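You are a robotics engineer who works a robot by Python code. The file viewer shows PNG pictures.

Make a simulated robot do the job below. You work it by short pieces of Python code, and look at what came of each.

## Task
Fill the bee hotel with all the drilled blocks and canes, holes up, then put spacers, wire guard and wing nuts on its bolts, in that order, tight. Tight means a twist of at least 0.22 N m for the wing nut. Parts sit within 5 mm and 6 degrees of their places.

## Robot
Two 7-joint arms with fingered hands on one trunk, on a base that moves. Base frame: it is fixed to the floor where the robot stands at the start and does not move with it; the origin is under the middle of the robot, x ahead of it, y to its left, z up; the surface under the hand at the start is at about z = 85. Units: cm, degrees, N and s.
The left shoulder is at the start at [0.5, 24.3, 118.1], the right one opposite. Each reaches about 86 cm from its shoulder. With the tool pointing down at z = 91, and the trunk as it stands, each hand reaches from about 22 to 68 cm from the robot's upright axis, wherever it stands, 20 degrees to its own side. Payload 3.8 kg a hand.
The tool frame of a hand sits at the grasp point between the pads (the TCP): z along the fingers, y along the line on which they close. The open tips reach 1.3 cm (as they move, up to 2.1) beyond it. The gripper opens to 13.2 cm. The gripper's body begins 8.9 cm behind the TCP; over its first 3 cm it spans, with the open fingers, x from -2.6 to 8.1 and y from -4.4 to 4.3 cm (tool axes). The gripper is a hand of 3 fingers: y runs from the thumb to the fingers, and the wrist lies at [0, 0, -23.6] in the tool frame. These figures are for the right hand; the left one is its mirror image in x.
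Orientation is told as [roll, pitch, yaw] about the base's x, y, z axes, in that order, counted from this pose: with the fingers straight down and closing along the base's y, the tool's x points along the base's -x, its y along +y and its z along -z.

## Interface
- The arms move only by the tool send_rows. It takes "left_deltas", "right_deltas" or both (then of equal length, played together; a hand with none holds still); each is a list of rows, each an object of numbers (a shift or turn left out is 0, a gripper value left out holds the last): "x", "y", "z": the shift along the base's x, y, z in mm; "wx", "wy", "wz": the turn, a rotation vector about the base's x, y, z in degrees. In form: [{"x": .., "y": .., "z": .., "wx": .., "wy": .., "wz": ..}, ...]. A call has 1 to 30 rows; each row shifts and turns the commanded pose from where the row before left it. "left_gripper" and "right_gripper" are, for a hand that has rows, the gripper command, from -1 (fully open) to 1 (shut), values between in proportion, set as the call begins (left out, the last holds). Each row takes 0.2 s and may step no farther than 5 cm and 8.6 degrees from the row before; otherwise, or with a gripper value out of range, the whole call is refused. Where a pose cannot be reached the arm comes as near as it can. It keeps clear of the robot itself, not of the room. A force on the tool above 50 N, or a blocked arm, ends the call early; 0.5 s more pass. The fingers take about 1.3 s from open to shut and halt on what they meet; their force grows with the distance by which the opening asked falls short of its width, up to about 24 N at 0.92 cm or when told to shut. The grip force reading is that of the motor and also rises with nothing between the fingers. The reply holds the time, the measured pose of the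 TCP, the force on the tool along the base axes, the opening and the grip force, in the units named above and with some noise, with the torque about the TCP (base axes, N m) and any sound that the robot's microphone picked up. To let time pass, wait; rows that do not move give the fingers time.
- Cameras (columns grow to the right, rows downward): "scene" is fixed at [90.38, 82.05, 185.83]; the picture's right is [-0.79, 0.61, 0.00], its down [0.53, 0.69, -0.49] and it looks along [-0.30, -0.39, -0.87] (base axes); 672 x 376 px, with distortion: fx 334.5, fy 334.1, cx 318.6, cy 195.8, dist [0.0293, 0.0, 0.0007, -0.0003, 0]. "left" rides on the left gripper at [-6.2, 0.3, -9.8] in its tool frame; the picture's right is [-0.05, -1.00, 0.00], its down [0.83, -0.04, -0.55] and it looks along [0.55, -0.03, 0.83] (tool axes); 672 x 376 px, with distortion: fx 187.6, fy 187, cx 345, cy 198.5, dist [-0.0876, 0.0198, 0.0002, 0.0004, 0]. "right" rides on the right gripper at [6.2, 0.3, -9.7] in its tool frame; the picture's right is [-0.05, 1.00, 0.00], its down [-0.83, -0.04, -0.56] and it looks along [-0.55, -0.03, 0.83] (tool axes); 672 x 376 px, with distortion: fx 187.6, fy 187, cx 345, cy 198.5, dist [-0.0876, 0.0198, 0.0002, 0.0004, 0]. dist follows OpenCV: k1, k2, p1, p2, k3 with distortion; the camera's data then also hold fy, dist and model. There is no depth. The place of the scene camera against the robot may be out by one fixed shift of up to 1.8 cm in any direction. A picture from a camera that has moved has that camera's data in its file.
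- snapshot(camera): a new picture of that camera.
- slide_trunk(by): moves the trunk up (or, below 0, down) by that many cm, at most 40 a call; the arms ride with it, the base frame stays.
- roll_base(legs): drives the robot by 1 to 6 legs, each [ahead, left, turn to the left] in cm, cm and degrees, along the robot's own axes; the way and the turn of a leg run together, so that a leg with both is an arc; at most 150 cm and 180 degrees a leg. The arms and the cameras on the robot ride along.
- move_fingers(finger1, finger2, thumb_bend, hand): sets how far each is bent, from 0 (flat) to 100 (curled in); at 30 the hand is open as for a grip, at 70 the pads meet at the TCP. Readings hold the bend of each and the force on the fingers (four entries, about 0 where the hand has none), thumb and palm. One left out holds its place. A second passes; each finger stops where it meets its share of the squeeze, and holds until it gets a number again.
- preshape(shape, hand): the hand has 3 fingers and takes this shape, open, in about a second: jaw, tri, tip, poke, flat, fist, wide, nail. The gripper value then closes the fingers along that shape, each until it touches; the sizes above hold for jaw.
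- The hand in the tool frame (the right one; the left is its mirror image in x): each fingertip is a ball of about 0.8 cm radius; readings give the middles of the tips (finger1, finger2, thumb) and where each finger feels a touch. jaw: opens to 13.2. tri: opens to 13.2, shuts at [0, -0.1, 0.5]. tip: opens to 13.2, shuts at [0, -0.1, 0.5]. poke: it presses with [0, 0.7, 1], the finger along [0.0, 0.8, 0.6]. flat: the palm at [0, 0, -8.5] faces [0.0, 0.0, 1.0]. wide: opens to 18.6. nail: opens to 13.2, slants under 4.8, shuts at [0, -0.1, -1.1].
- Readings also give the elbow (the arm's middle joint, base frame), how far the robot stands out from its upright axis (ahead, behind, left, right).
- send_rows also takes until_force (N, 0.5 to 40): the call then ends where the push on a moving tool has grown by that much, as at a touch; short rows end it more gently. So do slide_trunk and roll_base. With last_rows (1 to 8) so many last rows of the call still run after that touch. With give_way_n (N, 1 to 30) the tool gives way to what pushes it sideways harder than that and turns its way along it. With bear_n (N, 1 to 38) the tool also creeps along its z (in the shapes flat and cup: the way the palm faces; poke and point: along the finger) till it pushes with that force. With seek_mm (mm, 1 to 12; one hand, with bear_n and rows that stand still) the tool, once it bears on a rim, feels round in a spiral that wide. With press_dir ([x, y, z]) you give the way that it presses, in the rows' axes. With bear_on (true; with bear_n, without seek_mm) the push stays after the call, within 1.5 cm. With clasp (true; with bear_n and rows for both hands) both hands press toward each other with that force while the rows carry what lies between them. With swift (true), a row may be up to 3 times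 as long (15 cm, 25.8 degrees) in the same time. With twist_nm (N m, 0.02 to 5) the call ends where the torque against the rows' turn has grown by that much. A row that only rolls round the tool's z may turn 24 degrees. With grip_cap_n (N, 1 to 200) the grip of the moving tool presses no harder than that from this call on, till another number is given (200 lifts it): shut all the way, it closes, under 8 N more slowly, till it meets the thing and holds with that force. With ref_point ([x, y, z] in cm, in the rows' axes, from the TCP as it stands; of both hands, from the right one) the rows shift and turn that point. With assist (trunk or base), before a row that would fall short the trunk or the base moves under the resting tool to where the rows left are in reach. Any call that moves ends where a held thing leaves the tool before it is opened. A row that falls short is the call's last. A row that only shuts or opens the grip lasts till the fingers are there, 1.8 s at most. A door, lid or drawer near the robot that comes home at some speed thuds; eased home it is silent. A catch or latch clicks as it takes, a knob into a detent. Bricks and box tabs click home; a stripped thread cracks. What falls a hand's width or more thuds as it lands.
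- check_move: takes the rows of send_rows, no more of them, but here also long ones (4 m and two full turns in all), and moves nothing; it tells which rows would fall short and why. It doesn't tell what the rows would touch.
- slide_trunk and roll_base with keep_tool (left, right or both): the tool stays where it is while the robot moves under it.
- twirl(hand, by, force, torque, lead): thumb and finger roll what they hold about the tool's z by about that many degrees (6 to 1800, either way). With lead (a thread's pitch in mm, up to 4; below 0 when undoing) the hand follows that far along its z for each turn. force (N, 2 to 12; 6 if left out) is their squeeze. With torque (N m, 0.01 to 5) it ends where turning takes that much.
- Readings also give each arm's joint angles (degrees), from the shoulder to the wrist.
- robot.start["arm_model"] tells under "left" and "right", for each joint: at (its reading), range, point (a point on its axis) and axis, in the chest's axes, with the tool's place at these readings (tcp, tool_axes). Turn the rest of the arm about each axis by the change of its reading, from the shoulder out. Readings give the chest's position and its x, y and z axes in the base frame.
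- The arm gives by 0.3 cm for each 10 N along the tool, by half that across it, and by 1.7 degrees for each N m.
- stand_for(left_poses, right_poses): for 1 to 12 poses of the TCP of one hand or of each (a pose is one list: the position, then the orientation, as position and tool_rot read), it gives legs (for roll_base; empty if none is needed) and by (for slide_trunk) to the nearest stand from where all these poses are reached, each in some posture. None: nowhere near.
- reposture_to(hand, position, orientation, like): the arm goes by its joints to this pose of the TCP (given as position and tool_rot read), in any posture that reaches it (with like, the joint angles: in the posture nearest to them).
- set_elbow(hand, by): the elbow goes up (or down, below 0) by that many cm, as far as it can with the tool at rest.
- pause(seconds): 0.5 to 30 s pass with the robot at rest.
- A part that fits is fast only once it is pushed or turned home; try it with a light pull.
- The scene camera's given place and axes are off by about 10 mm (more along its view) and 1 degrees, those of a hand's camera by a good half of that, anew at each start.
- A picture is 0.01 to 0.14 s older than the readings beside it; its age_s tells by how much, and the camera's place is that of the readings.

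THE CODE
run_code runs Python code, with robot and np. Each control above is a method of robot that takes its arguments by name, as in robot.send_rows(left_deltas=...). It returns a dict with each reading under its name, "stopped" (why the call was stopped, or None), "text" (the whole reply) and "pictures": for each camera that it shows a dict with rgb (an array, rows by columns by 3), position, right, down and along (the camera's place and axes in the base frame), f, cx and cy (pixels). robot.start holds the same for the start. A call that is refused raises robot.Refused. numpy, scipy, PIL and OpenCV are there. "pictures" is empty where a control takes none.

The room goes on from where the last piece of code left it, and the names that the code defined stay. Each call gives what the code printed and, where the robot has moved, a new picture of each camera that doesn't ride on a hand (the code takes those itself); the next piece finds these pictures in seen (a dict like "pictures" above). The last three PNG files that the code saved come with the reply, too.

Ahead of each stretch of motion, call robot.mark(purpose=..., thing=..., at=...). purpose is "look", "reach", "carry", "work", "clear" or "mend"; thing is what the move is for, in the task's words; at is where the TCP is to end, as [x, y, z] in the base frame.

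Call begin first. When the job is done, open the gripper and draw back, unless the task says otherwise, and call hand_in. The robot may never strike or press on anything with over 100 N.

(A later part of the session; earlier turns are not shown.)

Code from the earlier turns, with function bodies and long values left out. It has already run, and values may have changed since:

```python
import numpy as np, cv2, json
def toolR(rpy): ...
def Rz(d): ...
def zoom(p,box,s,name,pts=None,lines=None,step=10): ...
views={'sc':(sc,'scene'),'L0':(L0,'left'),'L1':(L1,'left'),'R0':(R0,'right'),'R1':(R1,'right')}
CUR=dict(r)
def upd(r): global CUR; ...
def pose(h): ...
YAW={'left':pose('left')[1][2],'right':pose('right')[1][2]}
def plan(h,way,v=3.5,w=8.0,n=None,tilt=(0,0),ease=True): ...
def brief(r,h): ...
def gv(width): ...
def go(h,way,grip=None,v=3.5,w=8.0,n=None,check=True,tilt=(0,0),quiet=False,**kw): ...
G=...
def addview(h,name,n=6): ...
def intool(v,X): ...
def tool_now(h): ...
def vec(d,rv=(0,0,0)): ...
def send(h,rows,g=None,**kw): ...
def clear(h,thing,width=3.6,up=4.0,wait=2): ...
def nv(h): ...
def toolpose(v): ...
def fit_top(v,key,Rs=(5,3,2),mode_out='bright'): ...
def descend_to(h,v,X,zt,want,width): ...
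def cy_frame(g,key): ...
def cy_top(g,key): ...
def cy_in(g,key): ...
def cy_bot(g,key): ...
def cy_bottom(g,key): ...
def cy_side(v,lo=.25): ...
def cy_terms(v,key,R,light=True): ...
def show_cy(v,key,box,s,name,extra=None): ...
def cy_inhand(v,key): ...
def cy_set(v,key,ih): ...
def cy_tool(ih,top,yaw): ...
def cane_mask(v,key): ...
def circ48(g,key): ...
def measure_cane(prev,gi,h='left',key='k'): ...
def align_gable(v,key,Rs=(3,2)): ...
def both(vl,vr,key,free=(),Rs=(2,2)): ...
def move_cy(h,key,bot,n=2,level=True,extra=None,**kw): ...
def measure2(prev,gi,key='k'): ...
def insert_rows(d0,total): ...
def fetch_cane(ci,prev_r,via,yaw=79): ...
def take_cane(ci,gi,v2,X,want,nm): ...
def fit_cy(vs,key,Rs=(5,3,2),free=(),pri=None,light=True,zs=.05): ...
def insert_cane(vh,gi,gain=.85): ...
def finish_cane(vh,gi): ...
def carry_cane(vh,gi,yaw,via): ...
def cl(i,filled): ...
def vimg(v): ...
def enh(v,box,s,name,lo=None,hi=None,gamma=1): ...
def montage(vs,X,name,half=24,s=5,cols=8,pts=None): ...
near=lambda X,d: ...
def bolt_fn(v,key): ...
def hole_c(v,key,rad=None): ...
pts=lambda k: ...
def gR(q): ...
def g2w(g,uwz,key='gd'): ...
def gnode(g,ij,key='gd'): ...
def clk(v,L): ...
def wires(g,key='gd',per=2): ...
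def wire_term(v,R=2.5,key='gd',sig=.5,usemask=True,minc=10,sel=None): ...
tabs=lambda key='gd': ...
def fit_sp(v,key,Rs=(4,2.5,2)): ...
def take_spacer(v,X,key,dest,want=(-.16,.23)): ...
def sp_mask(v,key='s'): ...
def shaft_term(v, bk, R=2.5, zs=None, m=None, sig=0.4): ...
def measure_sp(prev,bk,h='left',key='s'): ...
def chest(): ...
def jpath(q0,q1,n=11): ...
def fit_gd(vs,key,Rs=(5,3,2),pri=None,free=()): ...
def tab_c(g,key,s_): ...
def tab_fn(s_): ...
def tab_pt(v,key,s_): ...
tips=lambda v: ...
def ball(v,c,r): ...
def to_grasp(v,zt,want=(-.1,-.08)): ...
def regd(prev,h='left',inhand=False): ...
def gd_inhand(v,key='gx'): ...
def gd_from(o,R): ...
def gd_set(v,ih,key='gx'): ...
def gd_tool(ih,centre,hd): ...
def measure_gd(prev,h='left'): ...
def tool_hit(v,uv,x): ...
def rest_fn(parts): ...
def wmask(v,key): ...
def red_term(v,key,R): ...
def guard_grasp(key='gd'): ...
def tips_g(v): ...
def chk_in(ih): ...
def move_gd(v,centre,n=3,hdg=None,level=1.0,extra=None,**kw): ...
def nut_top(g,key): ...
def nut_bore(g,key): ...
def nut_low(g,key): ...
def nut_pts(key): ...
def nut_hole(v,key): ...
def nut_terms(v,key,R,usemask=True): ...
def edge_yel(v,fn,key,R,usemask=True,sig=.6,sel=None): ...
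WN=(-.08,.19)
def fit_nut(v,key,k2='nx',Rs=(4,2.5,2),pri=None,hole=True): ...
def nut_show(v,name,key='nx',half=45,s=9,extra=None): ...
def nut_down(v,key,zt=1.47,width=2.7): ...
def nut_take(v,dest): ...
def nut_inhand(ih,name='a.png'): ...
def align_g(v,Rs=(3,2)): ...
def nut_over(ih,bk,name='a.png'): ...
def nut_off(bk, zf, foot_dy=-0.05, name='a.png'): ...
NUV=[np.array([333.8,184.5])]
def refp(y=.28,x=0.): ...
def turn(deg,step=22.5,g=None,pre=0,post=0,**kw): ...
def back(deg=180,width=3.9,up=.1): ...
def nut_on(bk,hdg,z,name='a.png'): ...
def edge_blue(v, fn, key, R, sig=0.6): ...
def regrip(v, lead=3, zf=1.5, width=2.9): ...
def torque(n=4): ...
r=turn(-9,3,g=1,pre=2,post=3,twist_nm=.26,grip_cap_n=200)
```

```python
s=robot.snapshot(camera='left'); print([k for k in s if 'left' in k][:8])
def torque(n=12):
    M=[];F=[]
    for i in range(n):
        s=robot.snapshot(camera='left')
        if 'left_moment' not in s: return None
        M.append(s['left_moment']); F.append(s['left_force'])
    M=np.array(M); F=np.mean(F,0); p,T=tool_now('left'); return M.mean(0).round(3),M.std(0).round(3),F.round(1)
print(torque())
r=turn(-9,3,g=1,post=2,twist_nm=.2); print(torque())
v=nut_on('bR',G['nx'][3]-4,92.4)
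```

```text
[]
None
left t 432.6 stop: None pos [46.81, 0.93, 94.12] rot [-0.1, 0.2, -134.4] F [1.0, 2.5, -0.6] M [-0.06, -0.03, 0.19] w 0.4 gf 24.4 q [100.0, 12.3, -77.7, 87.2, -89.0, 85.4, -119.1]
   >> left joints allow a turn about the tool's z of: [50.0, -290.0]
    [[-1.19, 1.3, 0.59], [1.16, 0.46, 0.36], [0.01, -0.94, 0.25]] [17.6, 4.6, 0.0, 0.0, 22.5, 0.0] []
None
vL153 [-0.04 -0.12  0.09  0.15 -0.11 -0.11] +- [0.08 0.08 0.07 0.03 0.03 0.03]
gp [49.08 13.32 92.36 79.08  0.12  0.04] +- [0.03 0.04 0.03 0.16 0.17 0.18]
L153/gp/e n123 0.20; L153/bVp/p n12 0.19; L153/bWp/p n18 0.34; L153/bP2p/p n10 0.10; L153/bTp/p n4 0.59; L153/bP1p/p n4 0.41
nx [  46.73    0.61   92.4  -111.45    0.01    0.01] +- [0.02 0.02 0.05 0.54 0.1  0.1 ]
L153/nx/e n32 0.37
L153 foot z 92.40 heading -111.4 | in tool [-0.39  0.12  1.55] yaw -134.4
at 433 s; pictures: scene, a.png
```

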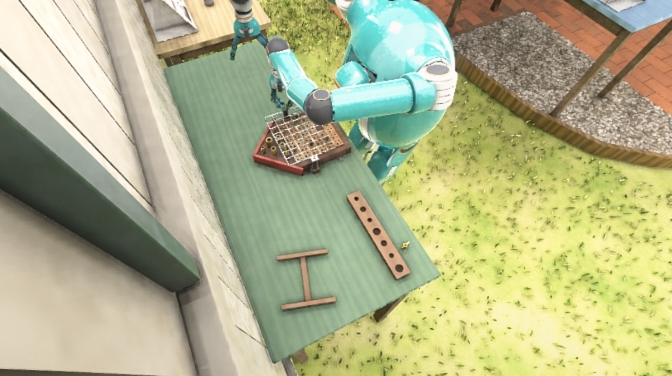

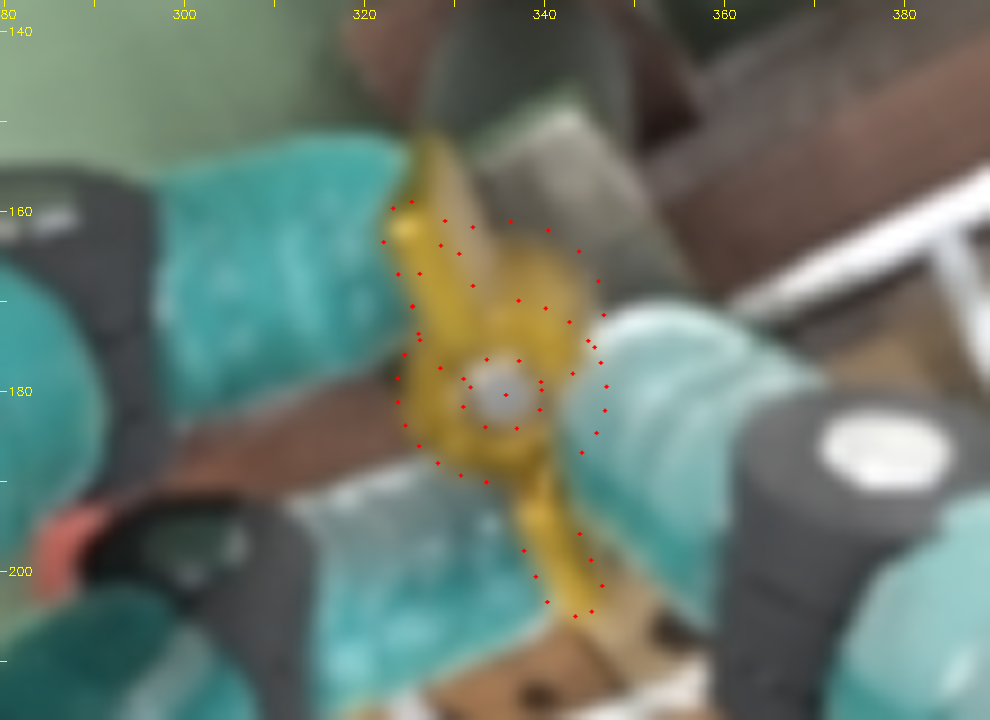

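```python
r=turn(-24,4,g=1,post=1,twist_nm=.16)
v=nut_on('bR',G['nx'][3]-18,92.4)
```

```text
left t 434.5 stop: None pos [46.86, 0.92, 94.11] rot [-0.3, 0.3, -158.3] F [3.7, 2.4, -0.8] M [-0.03, -0.06, 0.32] w 0.46 gf 24.4 q [100.1, 12.2, -77.8, 87.0, -89.1, 85.6, -143.0]
   >> left joints allow a turn about the tool's z of: [20.0, -360.0]
    [[-1.16, 1.38, 0.58], [1.11, 0.33, 0.34], [0.01, -0.94, 0.25]] [20.1, 2.4, 0.0, 0.0, 22.0, 0.0] []
vL154 [-0.   -0.1   0.07  0.07 -0.08 -0.06] +- [0.08 0.06 0.07 0.03 0.03 0.03]
gp [49.09 13.3  92.37 79.08  0.07  0.01] +- [0.02 0.03 0.03 0.12 0.14 0.19]
L154/gp/e n136 0.16; L154/bVp/p n20 0.23; L154/bWp/p n22 0.36; L154/bP2p/p n18 0.14; L154/bTp/p n10 0.45; L154/bFp/p n4 0.19
nx [  46.73    0.57   92.44 -129.41    0.01    0.01] +- [0.03 0.01 0.06 0.53 0.1  0.1 ]
L154/nx/e n30 0.26
L154 foot z 92.44 heading -129.4 | in tool [-0.46  0.14  1.55] yaw -158.3
at 435 s; pictures: scene, a.png
```

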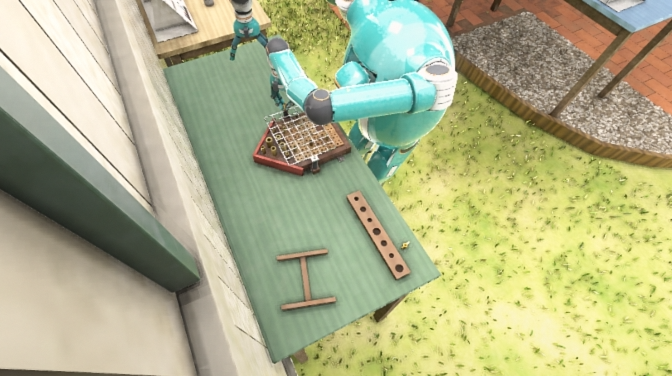

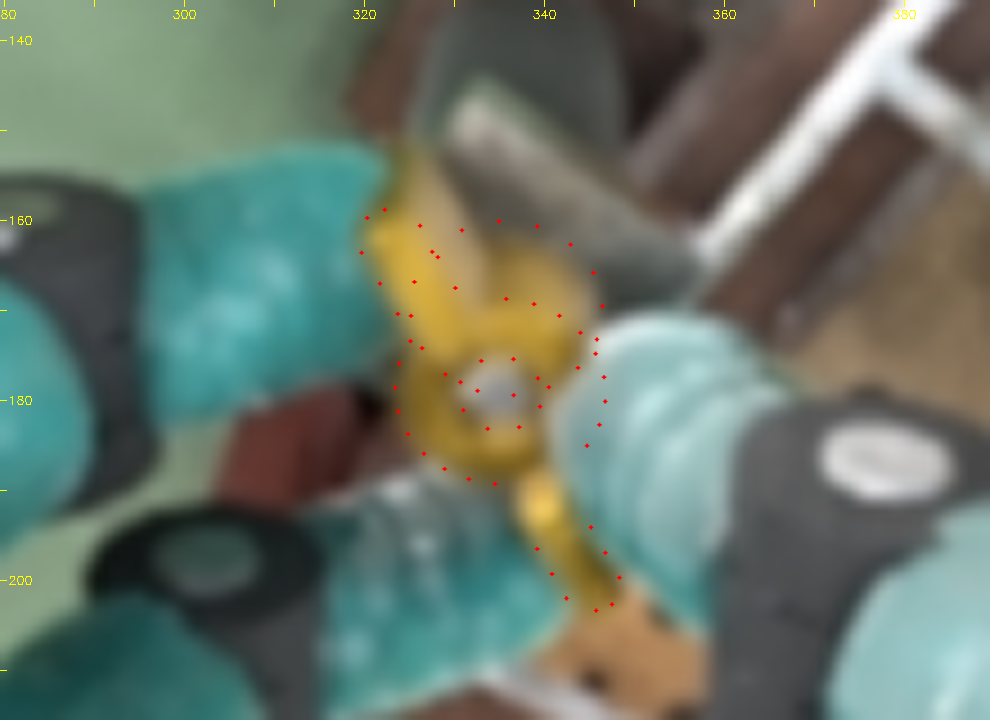

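```python
r=upd(robot.pause(seconds=.5)); brief(r,'left')
assert r['left_moment'][2]>.25
r=clear('left','wing nut',width=3.8,up=4,wait=1)
v=nut_on('bR',-129.4,92.5,'b.png')
yw=G['nA'][3]; t=G['nA'][:3]-toolR([0,0,yw])@[*WN,0]
YAW['left']=pose('left')[1][2]; print(YAW['left'])
way=[[50,12,99,-125],[55,34,98,-70],[52,58,94,-14],[t[0],t[1],89.3,yw]]
rows=plan('left',way); print(len(rows),robot.check_move(left_deltas=rows)['text'][:300])
```

```text
left t 435.0 stop: None pos [46.86, 0.92, 94.11] rot [-0.3, 0.3, -158.3] F [3.0, 1.9, 0.2] M [-0.04, -0.07, 0.31] w 0.49 gf 24.1 q [100.1, 12.2, -77.8, 87.0, -89.1, 85.6, -143.0]
left t 437.5 stop: None pos [46.72, 0.91, 98.03] rot [-0.4, 0.4, -158.7] F [0.5, -0.2, -0.6] M [-0.02, -0.02, -0.03] w 3.78 gf 0.1 q [103.5, 13.3, -74.5, 87.2, -85.7, 88.7, -143.5]
   >> left joints allow a turn about the tool's z of: [20.0, -320.0]
vL155 [-0.03 -0.13  0.07  0.12 -0.09 -0.08] +- [0.08 0.07 0.07 0.03 0.04 0.03]
gp [49.09 13.31 92.37 79.07  0.04  0.05] +- [0.02 0.03 0.03 0.13 0.19 0.22]
L155/gp/e n145 0.19; L155/bVp/p n28 0.12; L155/bWp/p n18 0.26; L155/bP2p/p n20 0.17; L155/bTp/p n8 0.38; L155/bP1p/p n2 0.41; L155/bFp/p n6 0.13
nx [  46.71    0.59   92.55 -128.22    0.01   -0.  ] +- [0.03 0.01 0.07 0.63 0.1  0.1 ]
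L155/nx/e n34 0.23
L155 foot z 92.55 heading -128.2 | in tool [-0.33  0.18  5.5 ] yaw -158.7
-158.7
24 every row is in reach
left fingertips at the last pose, as now bent (base frame): [[47.0, 69.7, 88.9], [44.6, 69.5, 88.9], [45.9, 64.2, 89.0]]
at 438 s; pictures: scene, b.png
```

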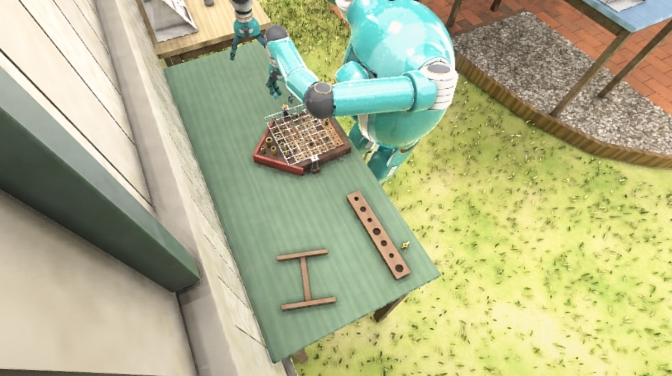

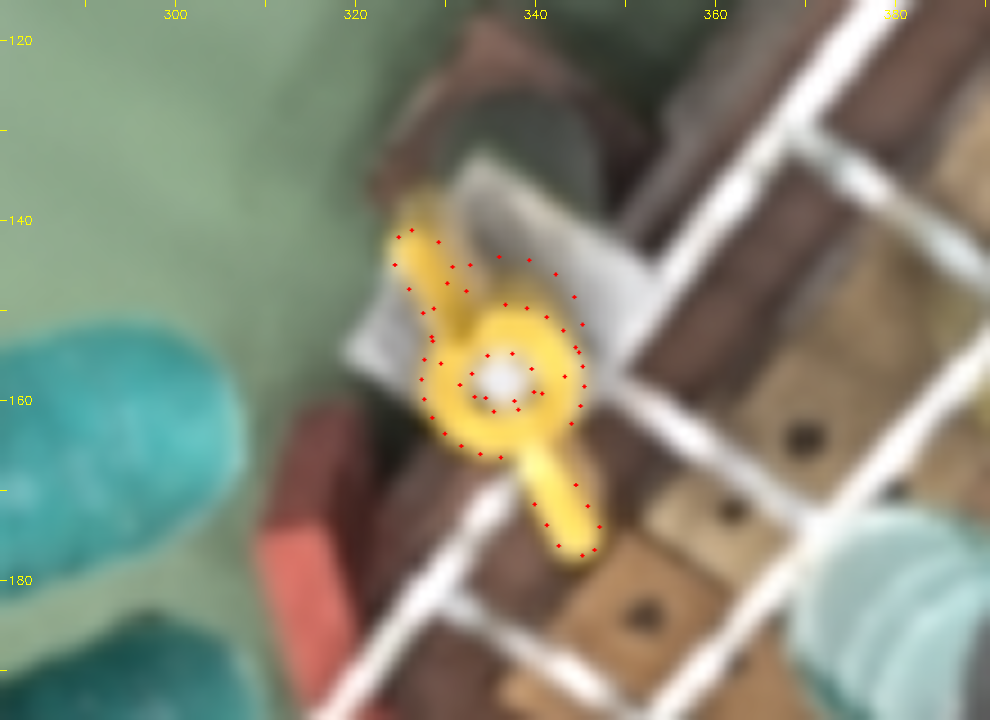

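```python
robot.mark(purpose='reach',thing='wing nut',at=[t[0],t[1],86.5])
go('left',way,grip=gv(3.6))
v=nv('left'); addview('left',v); q=fit_nut(v,'nA'); s=intool(v,q[:3]); print(v,'nut foot in tool',s.round(2),'heading',q[3].round(1)); nut_show(v,'b.png')
assert np.hypot(*s[:2])<.8
v=nut_down(v,'nA',zt=1.52)
```

```text
left t 442.8 stop: None pos [45.96, 67.06, 89.35] rot [0.1, -0.3, 1.8] F [-0.9, -0.2, -0.1] M [-0.01, 0.02, -0.03] w 3.66 gf 0.1 q [63.1, 123.5, -91.8, 124.6, -83.4, 50.9, -65.2]
   >> left joints allow a turn about the tool's z of: [100.0, -230.0]
nx [45.95 67.18 85.    3.21  0.01 -0.  ] +- [0.01 0.01 0.02 0.57 0.1  0.1 ]
L156/nx/e n50 0.10
L156 nut foot in tool [-0.15  0.16  4.21] heading 3.2
left t 444.3 stop: None pos [46.01, 66.89, 86.7] rot [0.0, -0.3, 3.2] F [0.3, -1.0, 0.3] M [0.02, -0.01, 0.02] w 2.79 gf 0.0 q [60.7, 120.0, -93.6, 123.3, -86.6, 46.9, -61.5]
   >> left joints allow a turn about the tool's z of: [110.0, -230.0]
nx [45.91 67.18 85.    1.71  0.   -0.  ] +- [0.01 0.01 0.02 0.49 0.1  0.1 ]
L157/nx/e n50 0.20
L157 nut foot in tool [-0.06  0.21  1.6 ] heading 1.7
at 444 s; pictures: scene, b.png, a.png
```

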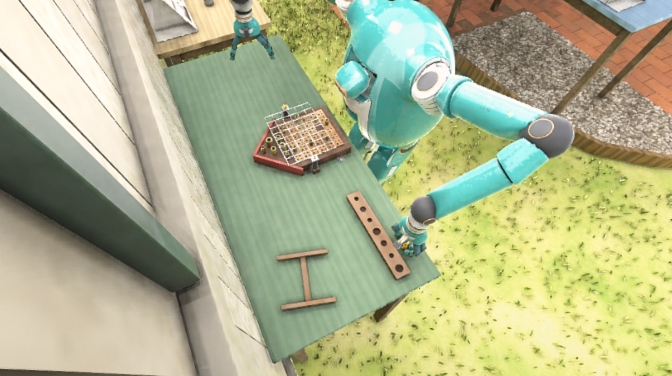

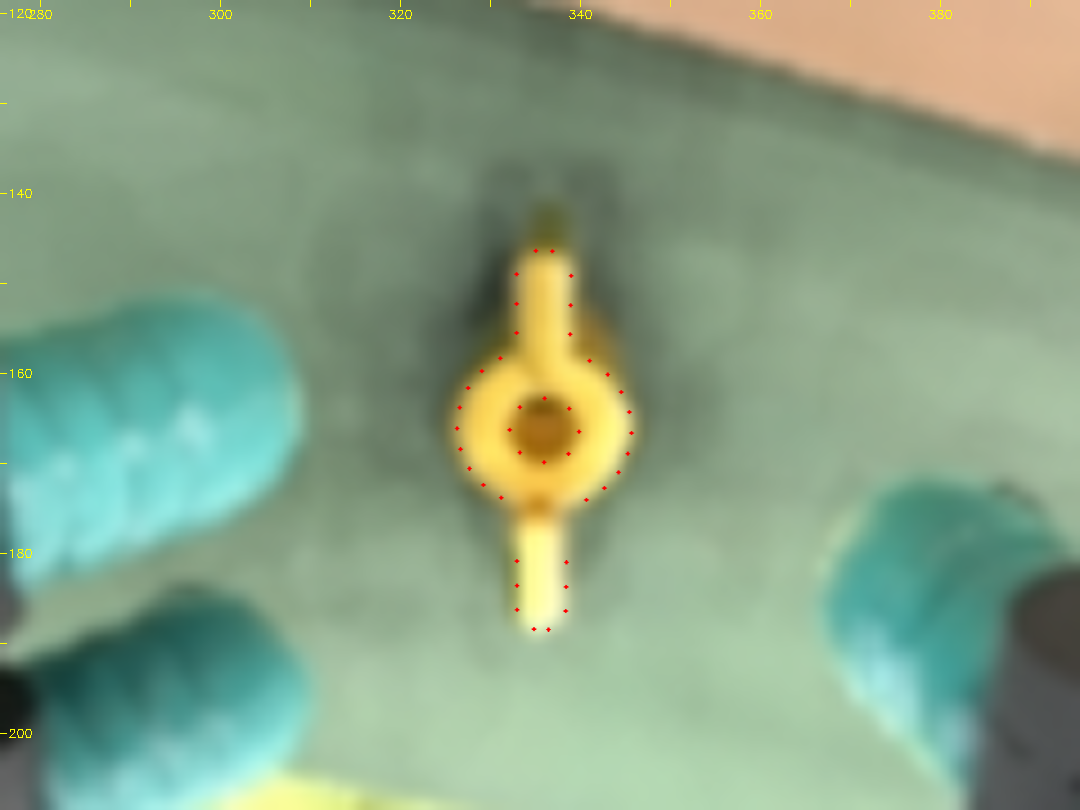

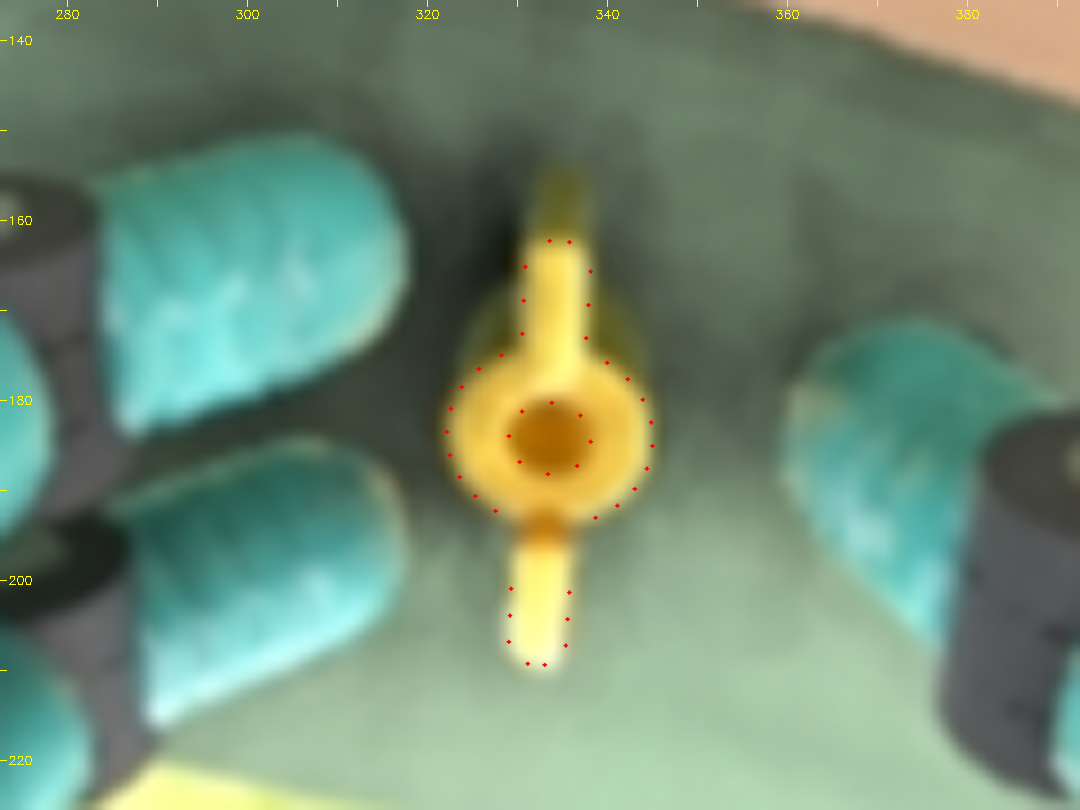

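```python
ih=gd_inhand(v,'nx'); ih=(ih[0]-[0,0,.17],ih[1])
send('left',[vec([0,0,-.17])]+[{}]*4,1,grip_cap_n=7.9); print(CUR['left_fingertips'],CUR['left_finger forces'],CUR.get('left_touch'))
v=nv('left'); addview('left',v); q=fit_nut(v,'nx'); zf=intool(v,q[:3]); print('foot in tool on the table',zf.round(2))
robot.mark(purpose='carry',thing='wing nut',at=[G['bL'][0],G['bL'][1],94.7])
send('left',[vec([0,0,d]) for d in (.3,.6,.8,.9,.8)]); print(CUR['left_fingertips'],CUR['left_finger forces'],CUR.get('left_touch'))
v,ihn=nut_inhand(ih)
YS=156
t=G['bL']+[0,0,.5]-toolR([0,0,YS])@[-.12,.13,1.43]
way=[[52,60,94.5,30],[55,42,97.5,100],[t[0]+.6,t[1]+2,97.2,YS-4],[t[0],t[1]+.1,t[2],YS]]
rows=plan('left',way); print(len(rows),robot.check_move(left_deltas=rows)['text'][:300])
```

```text
left t 445.8 stop: None pos [45.87, 66.93, 86.53] rot [0.1, -0.3, 3.2] F [-0.6, -0.1, -0.7] M [0.0, -0.02, -0.03] w 0.56 gf 7.8 q [60.5, 119.8, -93.7, 123.3, -86.9, 46.6, -61.3]
   >> left joints allow a turn about the tool's z of: [110.0, -230.0]
[[-1.18, 0.85, 0.5], [1.19, 1.01, 0.54], [-0.03, -1.31, 0.42]] [1.8, 1.4, 0.0, 0.0, 3.2, 0.0] [[-1.07, 0.18, 0.53], [1.21, 0.45, 0.5], [0.01, -0.61, 0.31]]
nx [45.96 66.99 85.   -3.45  0.    0.  ] +- [0.02 0.01 0.02 0.51 0.1  0.1 ]
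L158/nx/e n49 0.25
foot in tool on the table [-0.08 -0.    1.39]
left t 447.3 stop: None pos [45.78, 66.85, 89.88] rot [0.1, -0.3, 3.2] F [-0.3, -0.9, 0.2] M [-0.01, -0.01, 0.02] w 0.63 gf 8.3 q [62.2, 124.1, -90.1, 124.9, -82.6, 51.6, -64.2]
   >> left joints allow a turn about the tool's z of: [100.0, -230.0]
[[-1.18, 0.85, 0.5], [1.18, 0.94, 0.49], [0.01, -1.19, 0.25]] [3.7, 3.0, 0.0, 0.0, 6.6, 0.1] [[-1.09, 0.26, 0.49], [1.18, 0.44, 0.53], [-0.06, -0.53, 0.44]]
nx [45.74 67.   88.24 -3.46 -1.56  1.1 ] +- [0.09 0.05 0.1  0.59 1.73 1.5 ]
L159/nx/e n49 0.30
L159 foot in tool [ 0.11 -0.02  1.6 ] axis in tool [-0.022  0.031 -0.999] tilt [-1.6  1.1]
21 every row is in reach
left fingertips at the last pose, as now bent (base frame): [[50.4, 26.2, 95.3], [52.5, 25.0, 95.3], [52.3, 27.5, 95.5]]
at 447 s; pictures: scene, a.png
```

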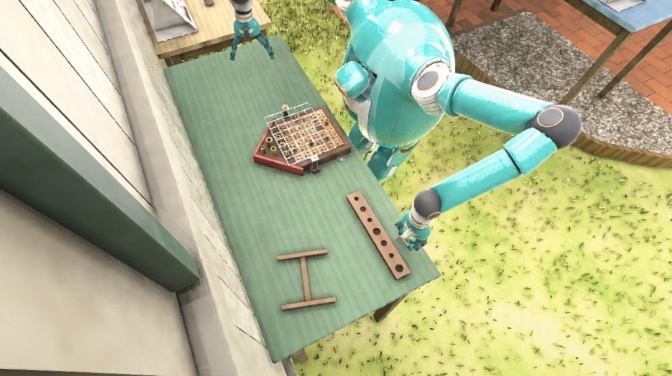

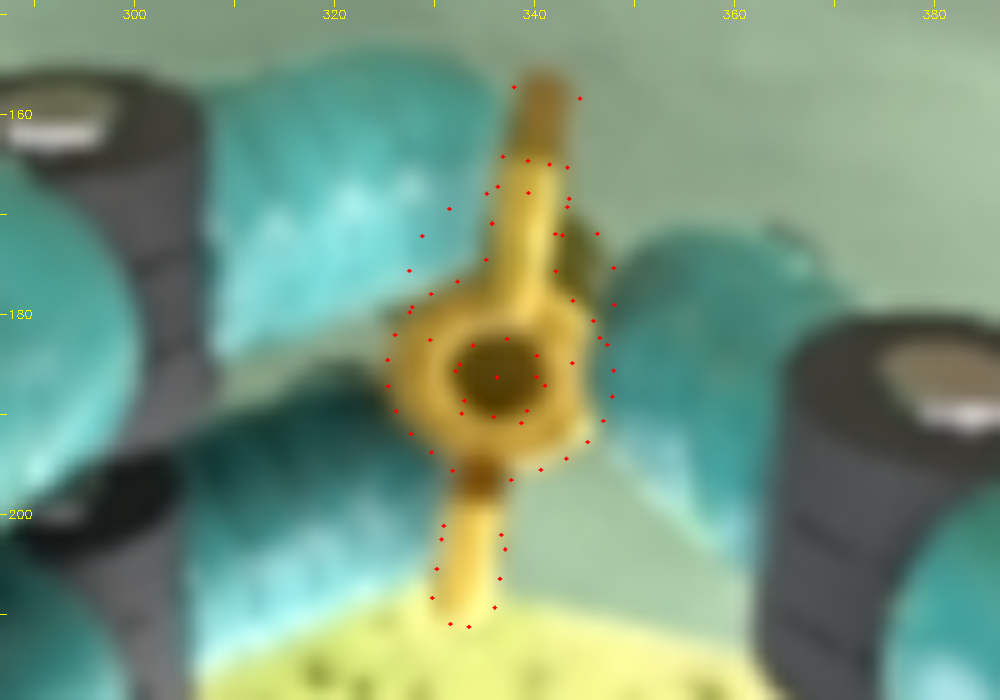

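```python
NUV[0]=np.array([336.3,186.])
t=G['bL']+[0,0,.45]-toolR([0,0,YS])@[-.05,0,1.42]
way=[[52,60,94.5,30],[55,42,97.5,100],[t[0]+.6,t[1]+2,97.2,YS-4],[t[0],t[1]+.15,t[2],YS]]
r=go('left',way); assert not r['stopped']
v,off,foot=nut_off('bL',1.41,foot_dy=-.03)
```

```text
left t 451.8 stop: None pos [51.7, 26.27, 95.74] rot [0.1, 0.0, 155.9] F [-0.4, 0.0, -0.3] M [0.01, -0.01, 0.01] w 0.63 gf 8.0 q [90.7, 58.8, -77.1, 124.5, -87.3, 82.6, 161.0]
   >> left joints allow a turn about the tool's z of: [330.0, -10.0]
vL160 [-0.05 -0.12  0.01 -0.07 -0.13 -0.05] +- [0.08 0.06 0.07 0.02 0.03 0.03]
gp [49.1  13.38 92.38 78.9  -0.02 -0.09] +- [0.02 0.03 0.03 0.11 0.14 0.19]
L160/gp/e n142 0.19; L160/bVp/p n14 0.16; L160/bWp/p n10 0.70; L160/bP2p/p n12 0.57; L160/bTp/p n10 0.31; L160/bP1p/p n10 0.21; L160/bFp/p n12 0.18; L160/bUp/p n4 0.08
L160 bore px [336.  186.3] foot in tool [-0.03  0.03  1.41] foot - tip [ 0.28 -0.05  0.33]
at 452 s; pictures: scene, a.png
```

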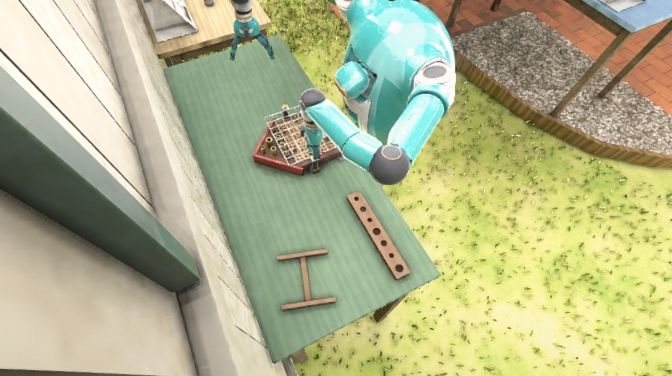

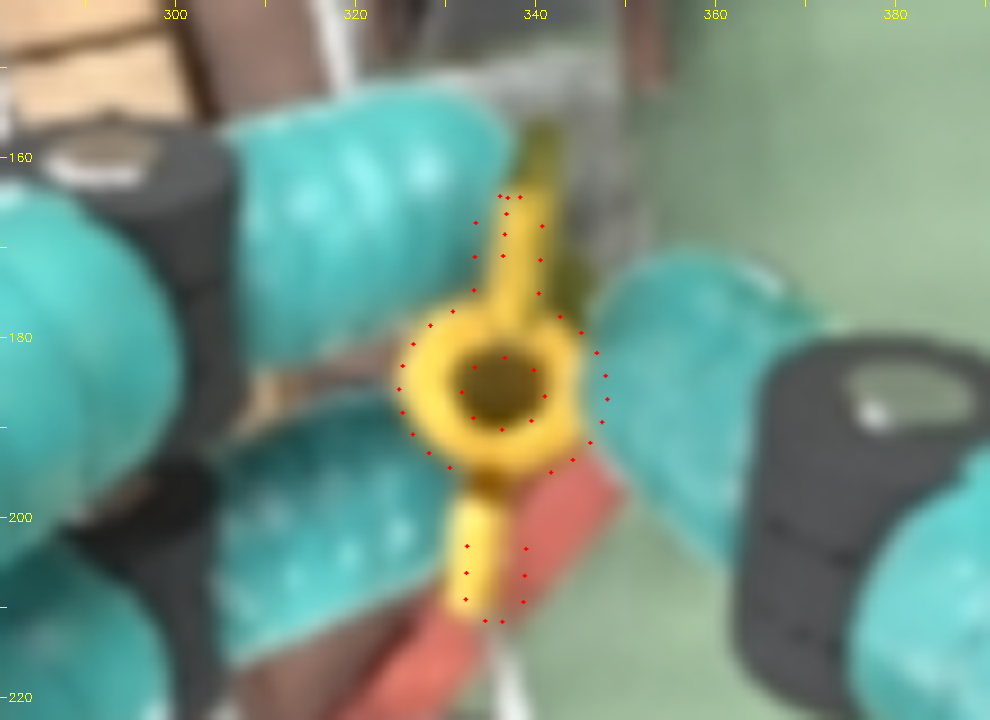

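```python
send('left',[vec([-.11,.02,-.04]),vec([-.11,.02,-.04])])
v,off,foot=nut_off('bL',1.41,foot_dy=-.03)
if np.hypot(*off[:2])<.2:
    robot.mark(purpose='work',thing='wing nut',at=[51.5,26.25,94.1])
    tot=off[2]+.58; n=int(np.ceil((tot-.05)/.125))
    r=send('left',[vec([-off[0]*.75,-off[1]*.75,-.05])]+[vec([0,0,-(tot-.05)/n])]*n,until_force=2.5)
    v,off,foot=nut_off('bL',1.41,foot_dy=-.03)
```

```text
left t 452.5 stop: None pos [51.64, 26.4, 95.61] rot [0.2, 0.0, 155.8] F [0.0, -0.9, 0.7] M [0.04, 0.0, 0.01] w 0.63 gf 8.3 q [90.5, 59.1, -77.1, 124.9, -87.5, 82.5, 161.1]
   >> left joints allow a turn about the tool's z of: [330.0, -10.0]
vL161 [-0.08 -0.1   0.01 -0.09 -0.17 -0.04] +- [0.08 0.06 0.07 0.02 0.03 0.03]
gp [49.11 13.37 92.37 78.94 -0.05 -0.09] +- [0.02 0.03 0.03 0.11 0.14 0.19]
L161/gp/e n140 0.27; L161/bVp/p n14 0.14; L161/bWp/p n12 0.88; L161/bP2p/p n12 0.44; L161/bTp/p n10 0.33; L161/bP1p/p n10 0.22; L161/bFp/p n16 0.21; L161/bUp/p n4 0.05
L161 bore px [336.2 186.3] foot in tool [-0.03  0.02  1.41] foot - tip [0.13 0.09 0.23]
left t 454.5 stop: None pos [51.41, 26.35, 94.74] rot [0.2, 0.0, 155.8] F [0.0, 0.4, -0.7] M [-0.02, -0.01, -0.03] w 0.63 gf 7.8 q [89.7, 58.5, -77.7, 125.1, -88.7, 82.0, 161.6]
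   >> left joints allow a turn about the tool's z of: [330.0, -10.0]
vL162 [-0.07 -0.08 -0.07 -0.05 -0.23  0.04] +- [0.08 0.07 0.07 0.02 0.03 0.03]
gp [49.1  13.37 92.38 78.89  0.03  0.03] +- [0.02 0.03 0.03 0.12 0.15 0.19]
L162/gp/e n128 0.26; L162/bVp/p n12 0.21; L162/bWp/p n10 1.06; L162/bP2p/p n8 0.48; L162/bTp/p n14 0.34; L162/bP1p/p n8 0.23; L162/bFp/p n14 0.18; L162/bUp/p n4 0.13
L162 bore px [336.4 186.5] foot in tool [-0.02 -0.    1.41] foot - tip [-0.  -0.  -0.6]
at 455 s; pictures: scene, a.png
```

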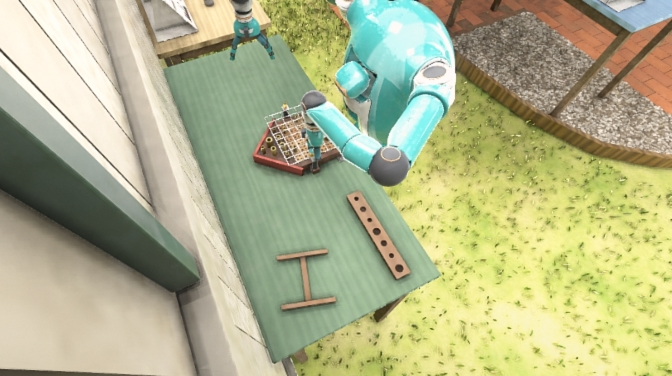

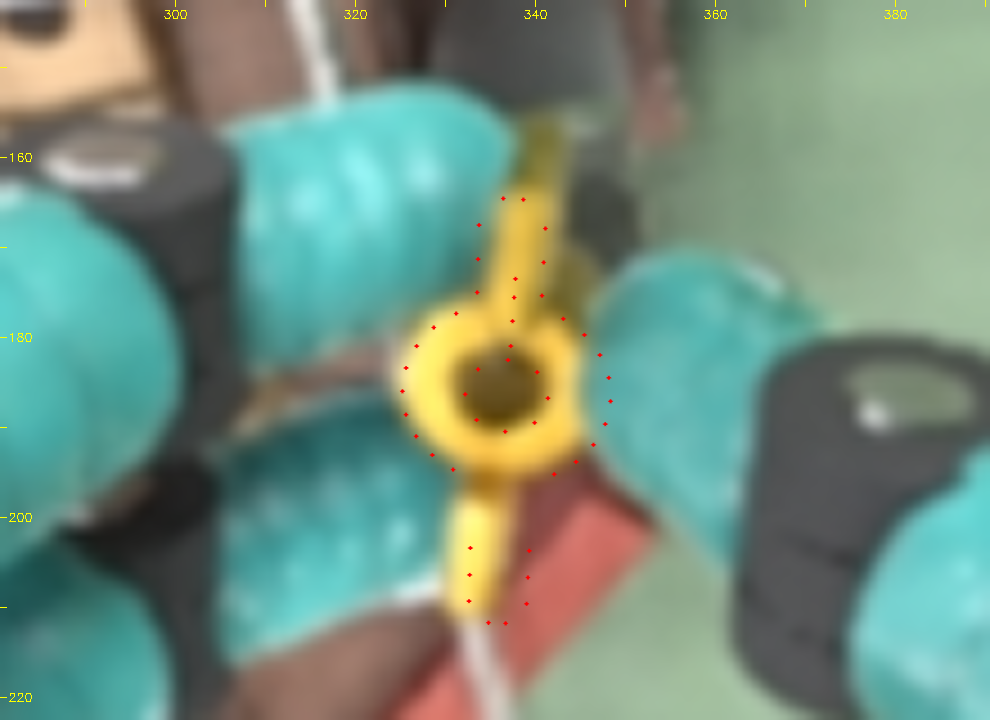

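```python
_refp=refp
refp=lambda:_refp(.12)
r=turn(-322,21.5,pre=2,bear_n=3,twist_nm=.15)
v=nut_on('bL',pose('left')[1][2]-3,pose('left')[0][2]-1.45,'b.png')
refp=lambda:_refp(.22)
if not r['stopped']:
    lag=G['nx'][3]-pose('left')[1][2]
    r=back(181+lag,up=.03)
    v=nut_on('bL',pose('left')[1][2],92.9)
```

```text
left t 458.7 stop: None pos [51.38, 26.45, 94.33] rot [-0.2, 0.1, -166.4] F [1.5, 0.6, 2.4] M [-0.01, -0.01, 0.02] w 0.63 gf 7.4 q [85.1, 57.1, -73.0, 124.9, -91.1, 86.0, -160.1]
   >> left joints allow a turn about the tool's z of: [10.0, -330.0]
    [[-1.2, 0.92, 0.51], [1.18, 0.94, 0.49], [0.01, -1.18, 0.4]] [4.6, 2.9, 0.0, 0.0, 7.5, 0.0] []
vL163 [-0.08 -0.05 -0.01 -0.03 -0.18 -0.05] +- [0.09 0.07 0.08 0.02 0.03 0.03]
gp [49.07 13.37 92.41 78.84 -0.12  0.11] +- [0.02 0.02 0.03 0.13 0.18 0.2 ]
L163/gp/e n93 0.26; L163/bVp/p n2 0.47; L163/bP2p/p n4 0.44; L163/bTp/p n6 0.26; L163/bP1p/p n12 0.39; L163/bFp/p n12 0.20; L163/bUp/p n8 0.16
nx [  51.54   26.26   92.8  -168.     -0.02    0.01] +- [0.03 0.01 0.05 0.53 0.1  0.1 ]
L163/nx/e n34 0.38
L163 foot z 92.80 heading -168.0 | in tool [-0.07  0.07  1.4 ] yaw -166.4
left t 461.9 stop: None pos [51.45, 25.83, 94.24] rot [0.1, 0.2, 13.4] F [0.2, -0.3, -0.4] M [-0.01, 0.02, 0.03] w 3.94 gf 0.0 q [84.4, 56.0, -72.1, 124.2, -91.3, 86.7, 19.7]
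   >> left joints allow a turn about the tool's z of: [190.0, -150.0]
vL164 [-0.02  0.02  0.01 -0.07 -0.01  0.06] +- [0.08 0.08 0.07 0.03 0.03 0.03]
gp [49.09 13.37 92.37 78.9   0.02 -0.02] +- [0.02 0.03 0.03 0.11 0.14 0.18]
L164/gp/e n157 0.22; L164/bVp/p n10 0.07; L164/bP2p/p n8 0.20; L164/bP1p/p n8 0.16; L164/bFp/p n6 0.16; L164/bUp/p n20 0.12
nx [51.53 26.25 92.83 11.11 -0.02  0.  ] +- [0.03 0.01 0.05 0.49 0.1  0.1 ]
L164/nx/e n34 0.22
L164 foot z 92.83 heading 11.1 | in tool [-0.33  0.25  1.22] yaw 13.4
at 462 s; pictures: scene, b.png, a.png
```

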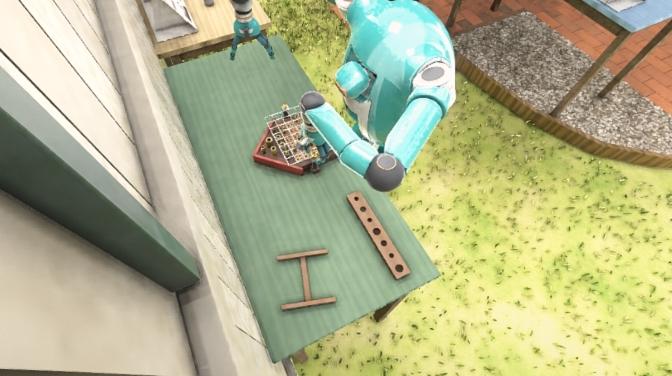

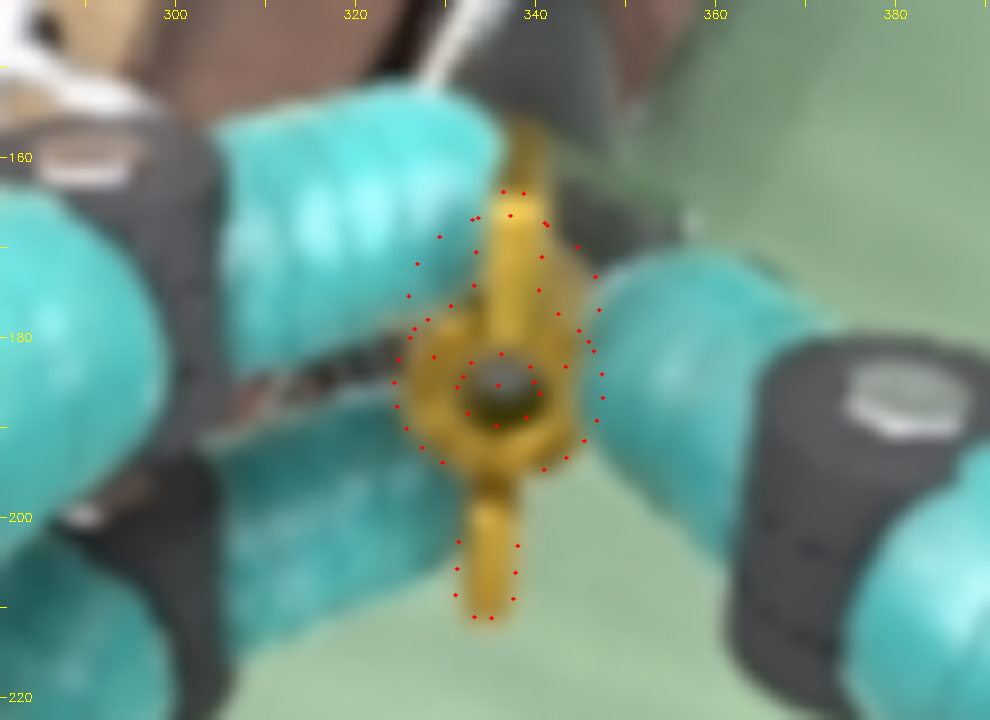

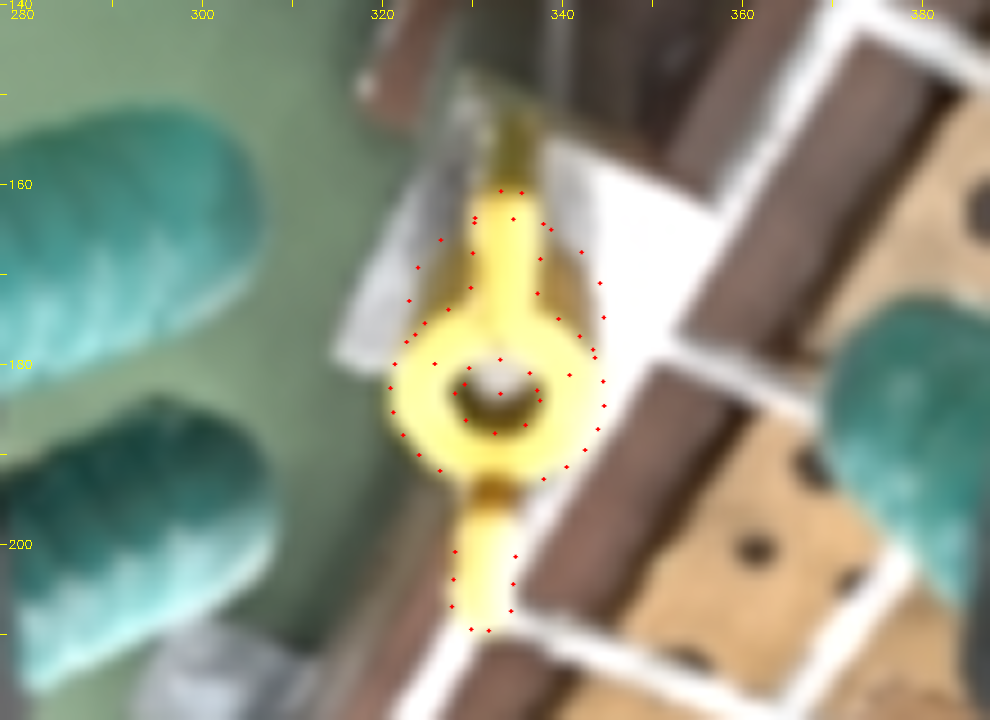

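```python
import io,contextlib
def quiet_nut(bk,hdg,z):
    with contextlib.redirect_stdout(io.StringIO()): v=nut_on(bk,hdg,z)
    s=intool(v,G['nx'][:3]); print(v,'foot z %.2f lag %.1f in tool'%(G['nx'][2],(G['nx'][3]-pose('left')[1][2]+90)%180-90),s.round(2),'tcp z %.2f'%toolpose(v)[0][2]); return v,s
def stroke(first=None,step=20):
    n=int(round(180/step)); rows=[vec(first) if first is not None else {}]+[dict(wz=-180/n)]*n
    r=upd(robot.send_rows(left_deltas=rows,left_gripper=1,ref_point=refp(),twist_nm=.1,grip_cap_n=11)); YAW['left']=pose('left')[1][2]
    print('t',r['clock'],r['stopped'],r['left_position'],r['left_tool_rot'],r['left_force'],r['left_moment'],r['left_finger forces']); return r
r=stroke([.12,.03,.05]); v,s=quiet_nut('bL',pose('left')[1][2]+2,92.75); ns=1
while not r['stopped'] and abs(r['left_moment'][2])<.1 and ns<4:
    lag=(G['nx'][3]-pose('left')[1][2]+90)%180-90
    assert abs(lag)<9 and np.hypot(s[0]+.12,s[1]-.17)<.3
    with contextlib.redirect_stdout(io.StringIO()): r=back(180+max(lag-1,-2),up=0)
    assert not r['stopped']
    r=stroke(); v,s=quiet_nut('bL',pose('left')[1][2]+(12 if r['stopped'] else 2),G['nx'][2]-.06); ns+=1
```

```text
t 464.4 None [51.35, 26.41, 94.19] [-0.1, 0.0, -167.2] [-2.9, -0.1, -0.7] [-0.04, 0.02, -0.02] [4.6, 5.3, 0.1, 0.0, 9.1, 0.1]
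L165 foot z 93.00 lag -7.6 in tool [-0.07  0.17  0.98] tcp z 93.98
t 470.8 None [51.74, 26.62, 94.3] [0.1, 0.3, -168.5] [7.3, 4.6, 2.6] [-0.02, 0.01, 0.05] [1.7, 5.7, 0.0, 0.1, 7.6, 0.0]
L166 foot z 93.24 lag -6.4 in tool [-0.48  0.35  0.91] tcp z 94.15
Traceback (most recent call last):
  File "code170", line 12, in <module>
    assert abs(lag)<9 and np.hypot(s[0]+.12,s[1]-.17)<.3
           ^^^^^^^^^^^^^^^^^^^^^^^^^^^^^^^^^^^^^^^^^^^^^
AssertionError
at 471 s; pictures: scene, a.png
```

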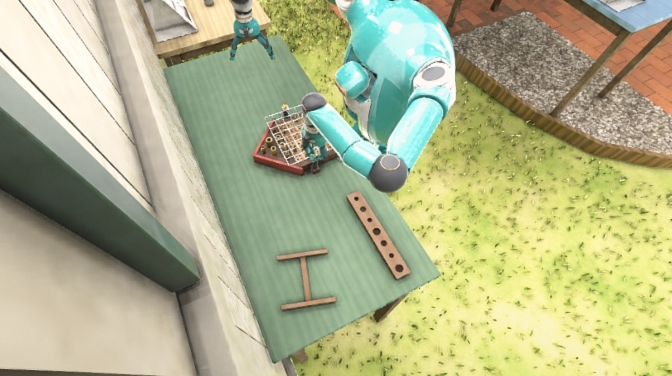

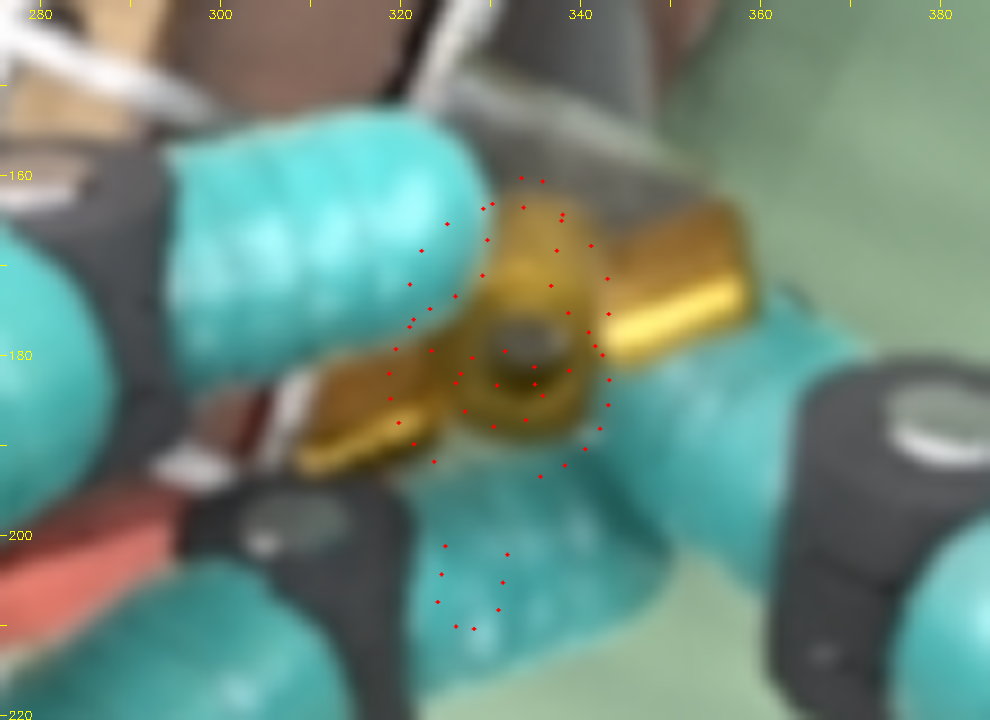

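```python
v=nut_on('bL',pose('left')[1][2]-66,92.7)
zoom(views['L165'][0],(280,140,390,220),9,'b.png')
print(CUR['left_fingertips'],CUR['left_joint angles'])
```

```text
vL167 [-0.03 -0.02 -0.03  0.1  -0.09 -0.05] +- [0.09 0.08 0.08 0.03 0.03 0.03]
gp [49.08 13.36 92.39 78.85 -0.09  0.18] +- [0.02 0.02 0.03 0.13 0.19 0.21]
L167/gp/e n92 0.28; L167/bVp/p n2 0.53; L167/bP2p/p n2 0.42; L167/bTp/p n6 0.29; L167/bP1p/p n10 0.30; L167/bFp/p n12 0.17; L167/bUp/p n8 0.46
nx [  51.55   26.23   92.71 -231.78   -0.01    0.01] +- [0.03 0.01 0.05 0.64 0.1  0.1 ]
L167/nx/e n34 0.45
L167 foot z 92.71 heading -231.8 | in tool [-0.48  0.24  1.44] yaw -168.5
[[-1.2, 1.31, 0.31], [1.22, -0.22, 0.28], [0.01, -1.12, 0.2]] [84.3, 57.4, -72.4, 124.7, -91.4, 86.1, -163.1]
at 471 s; pictures: a.png, b.png
```

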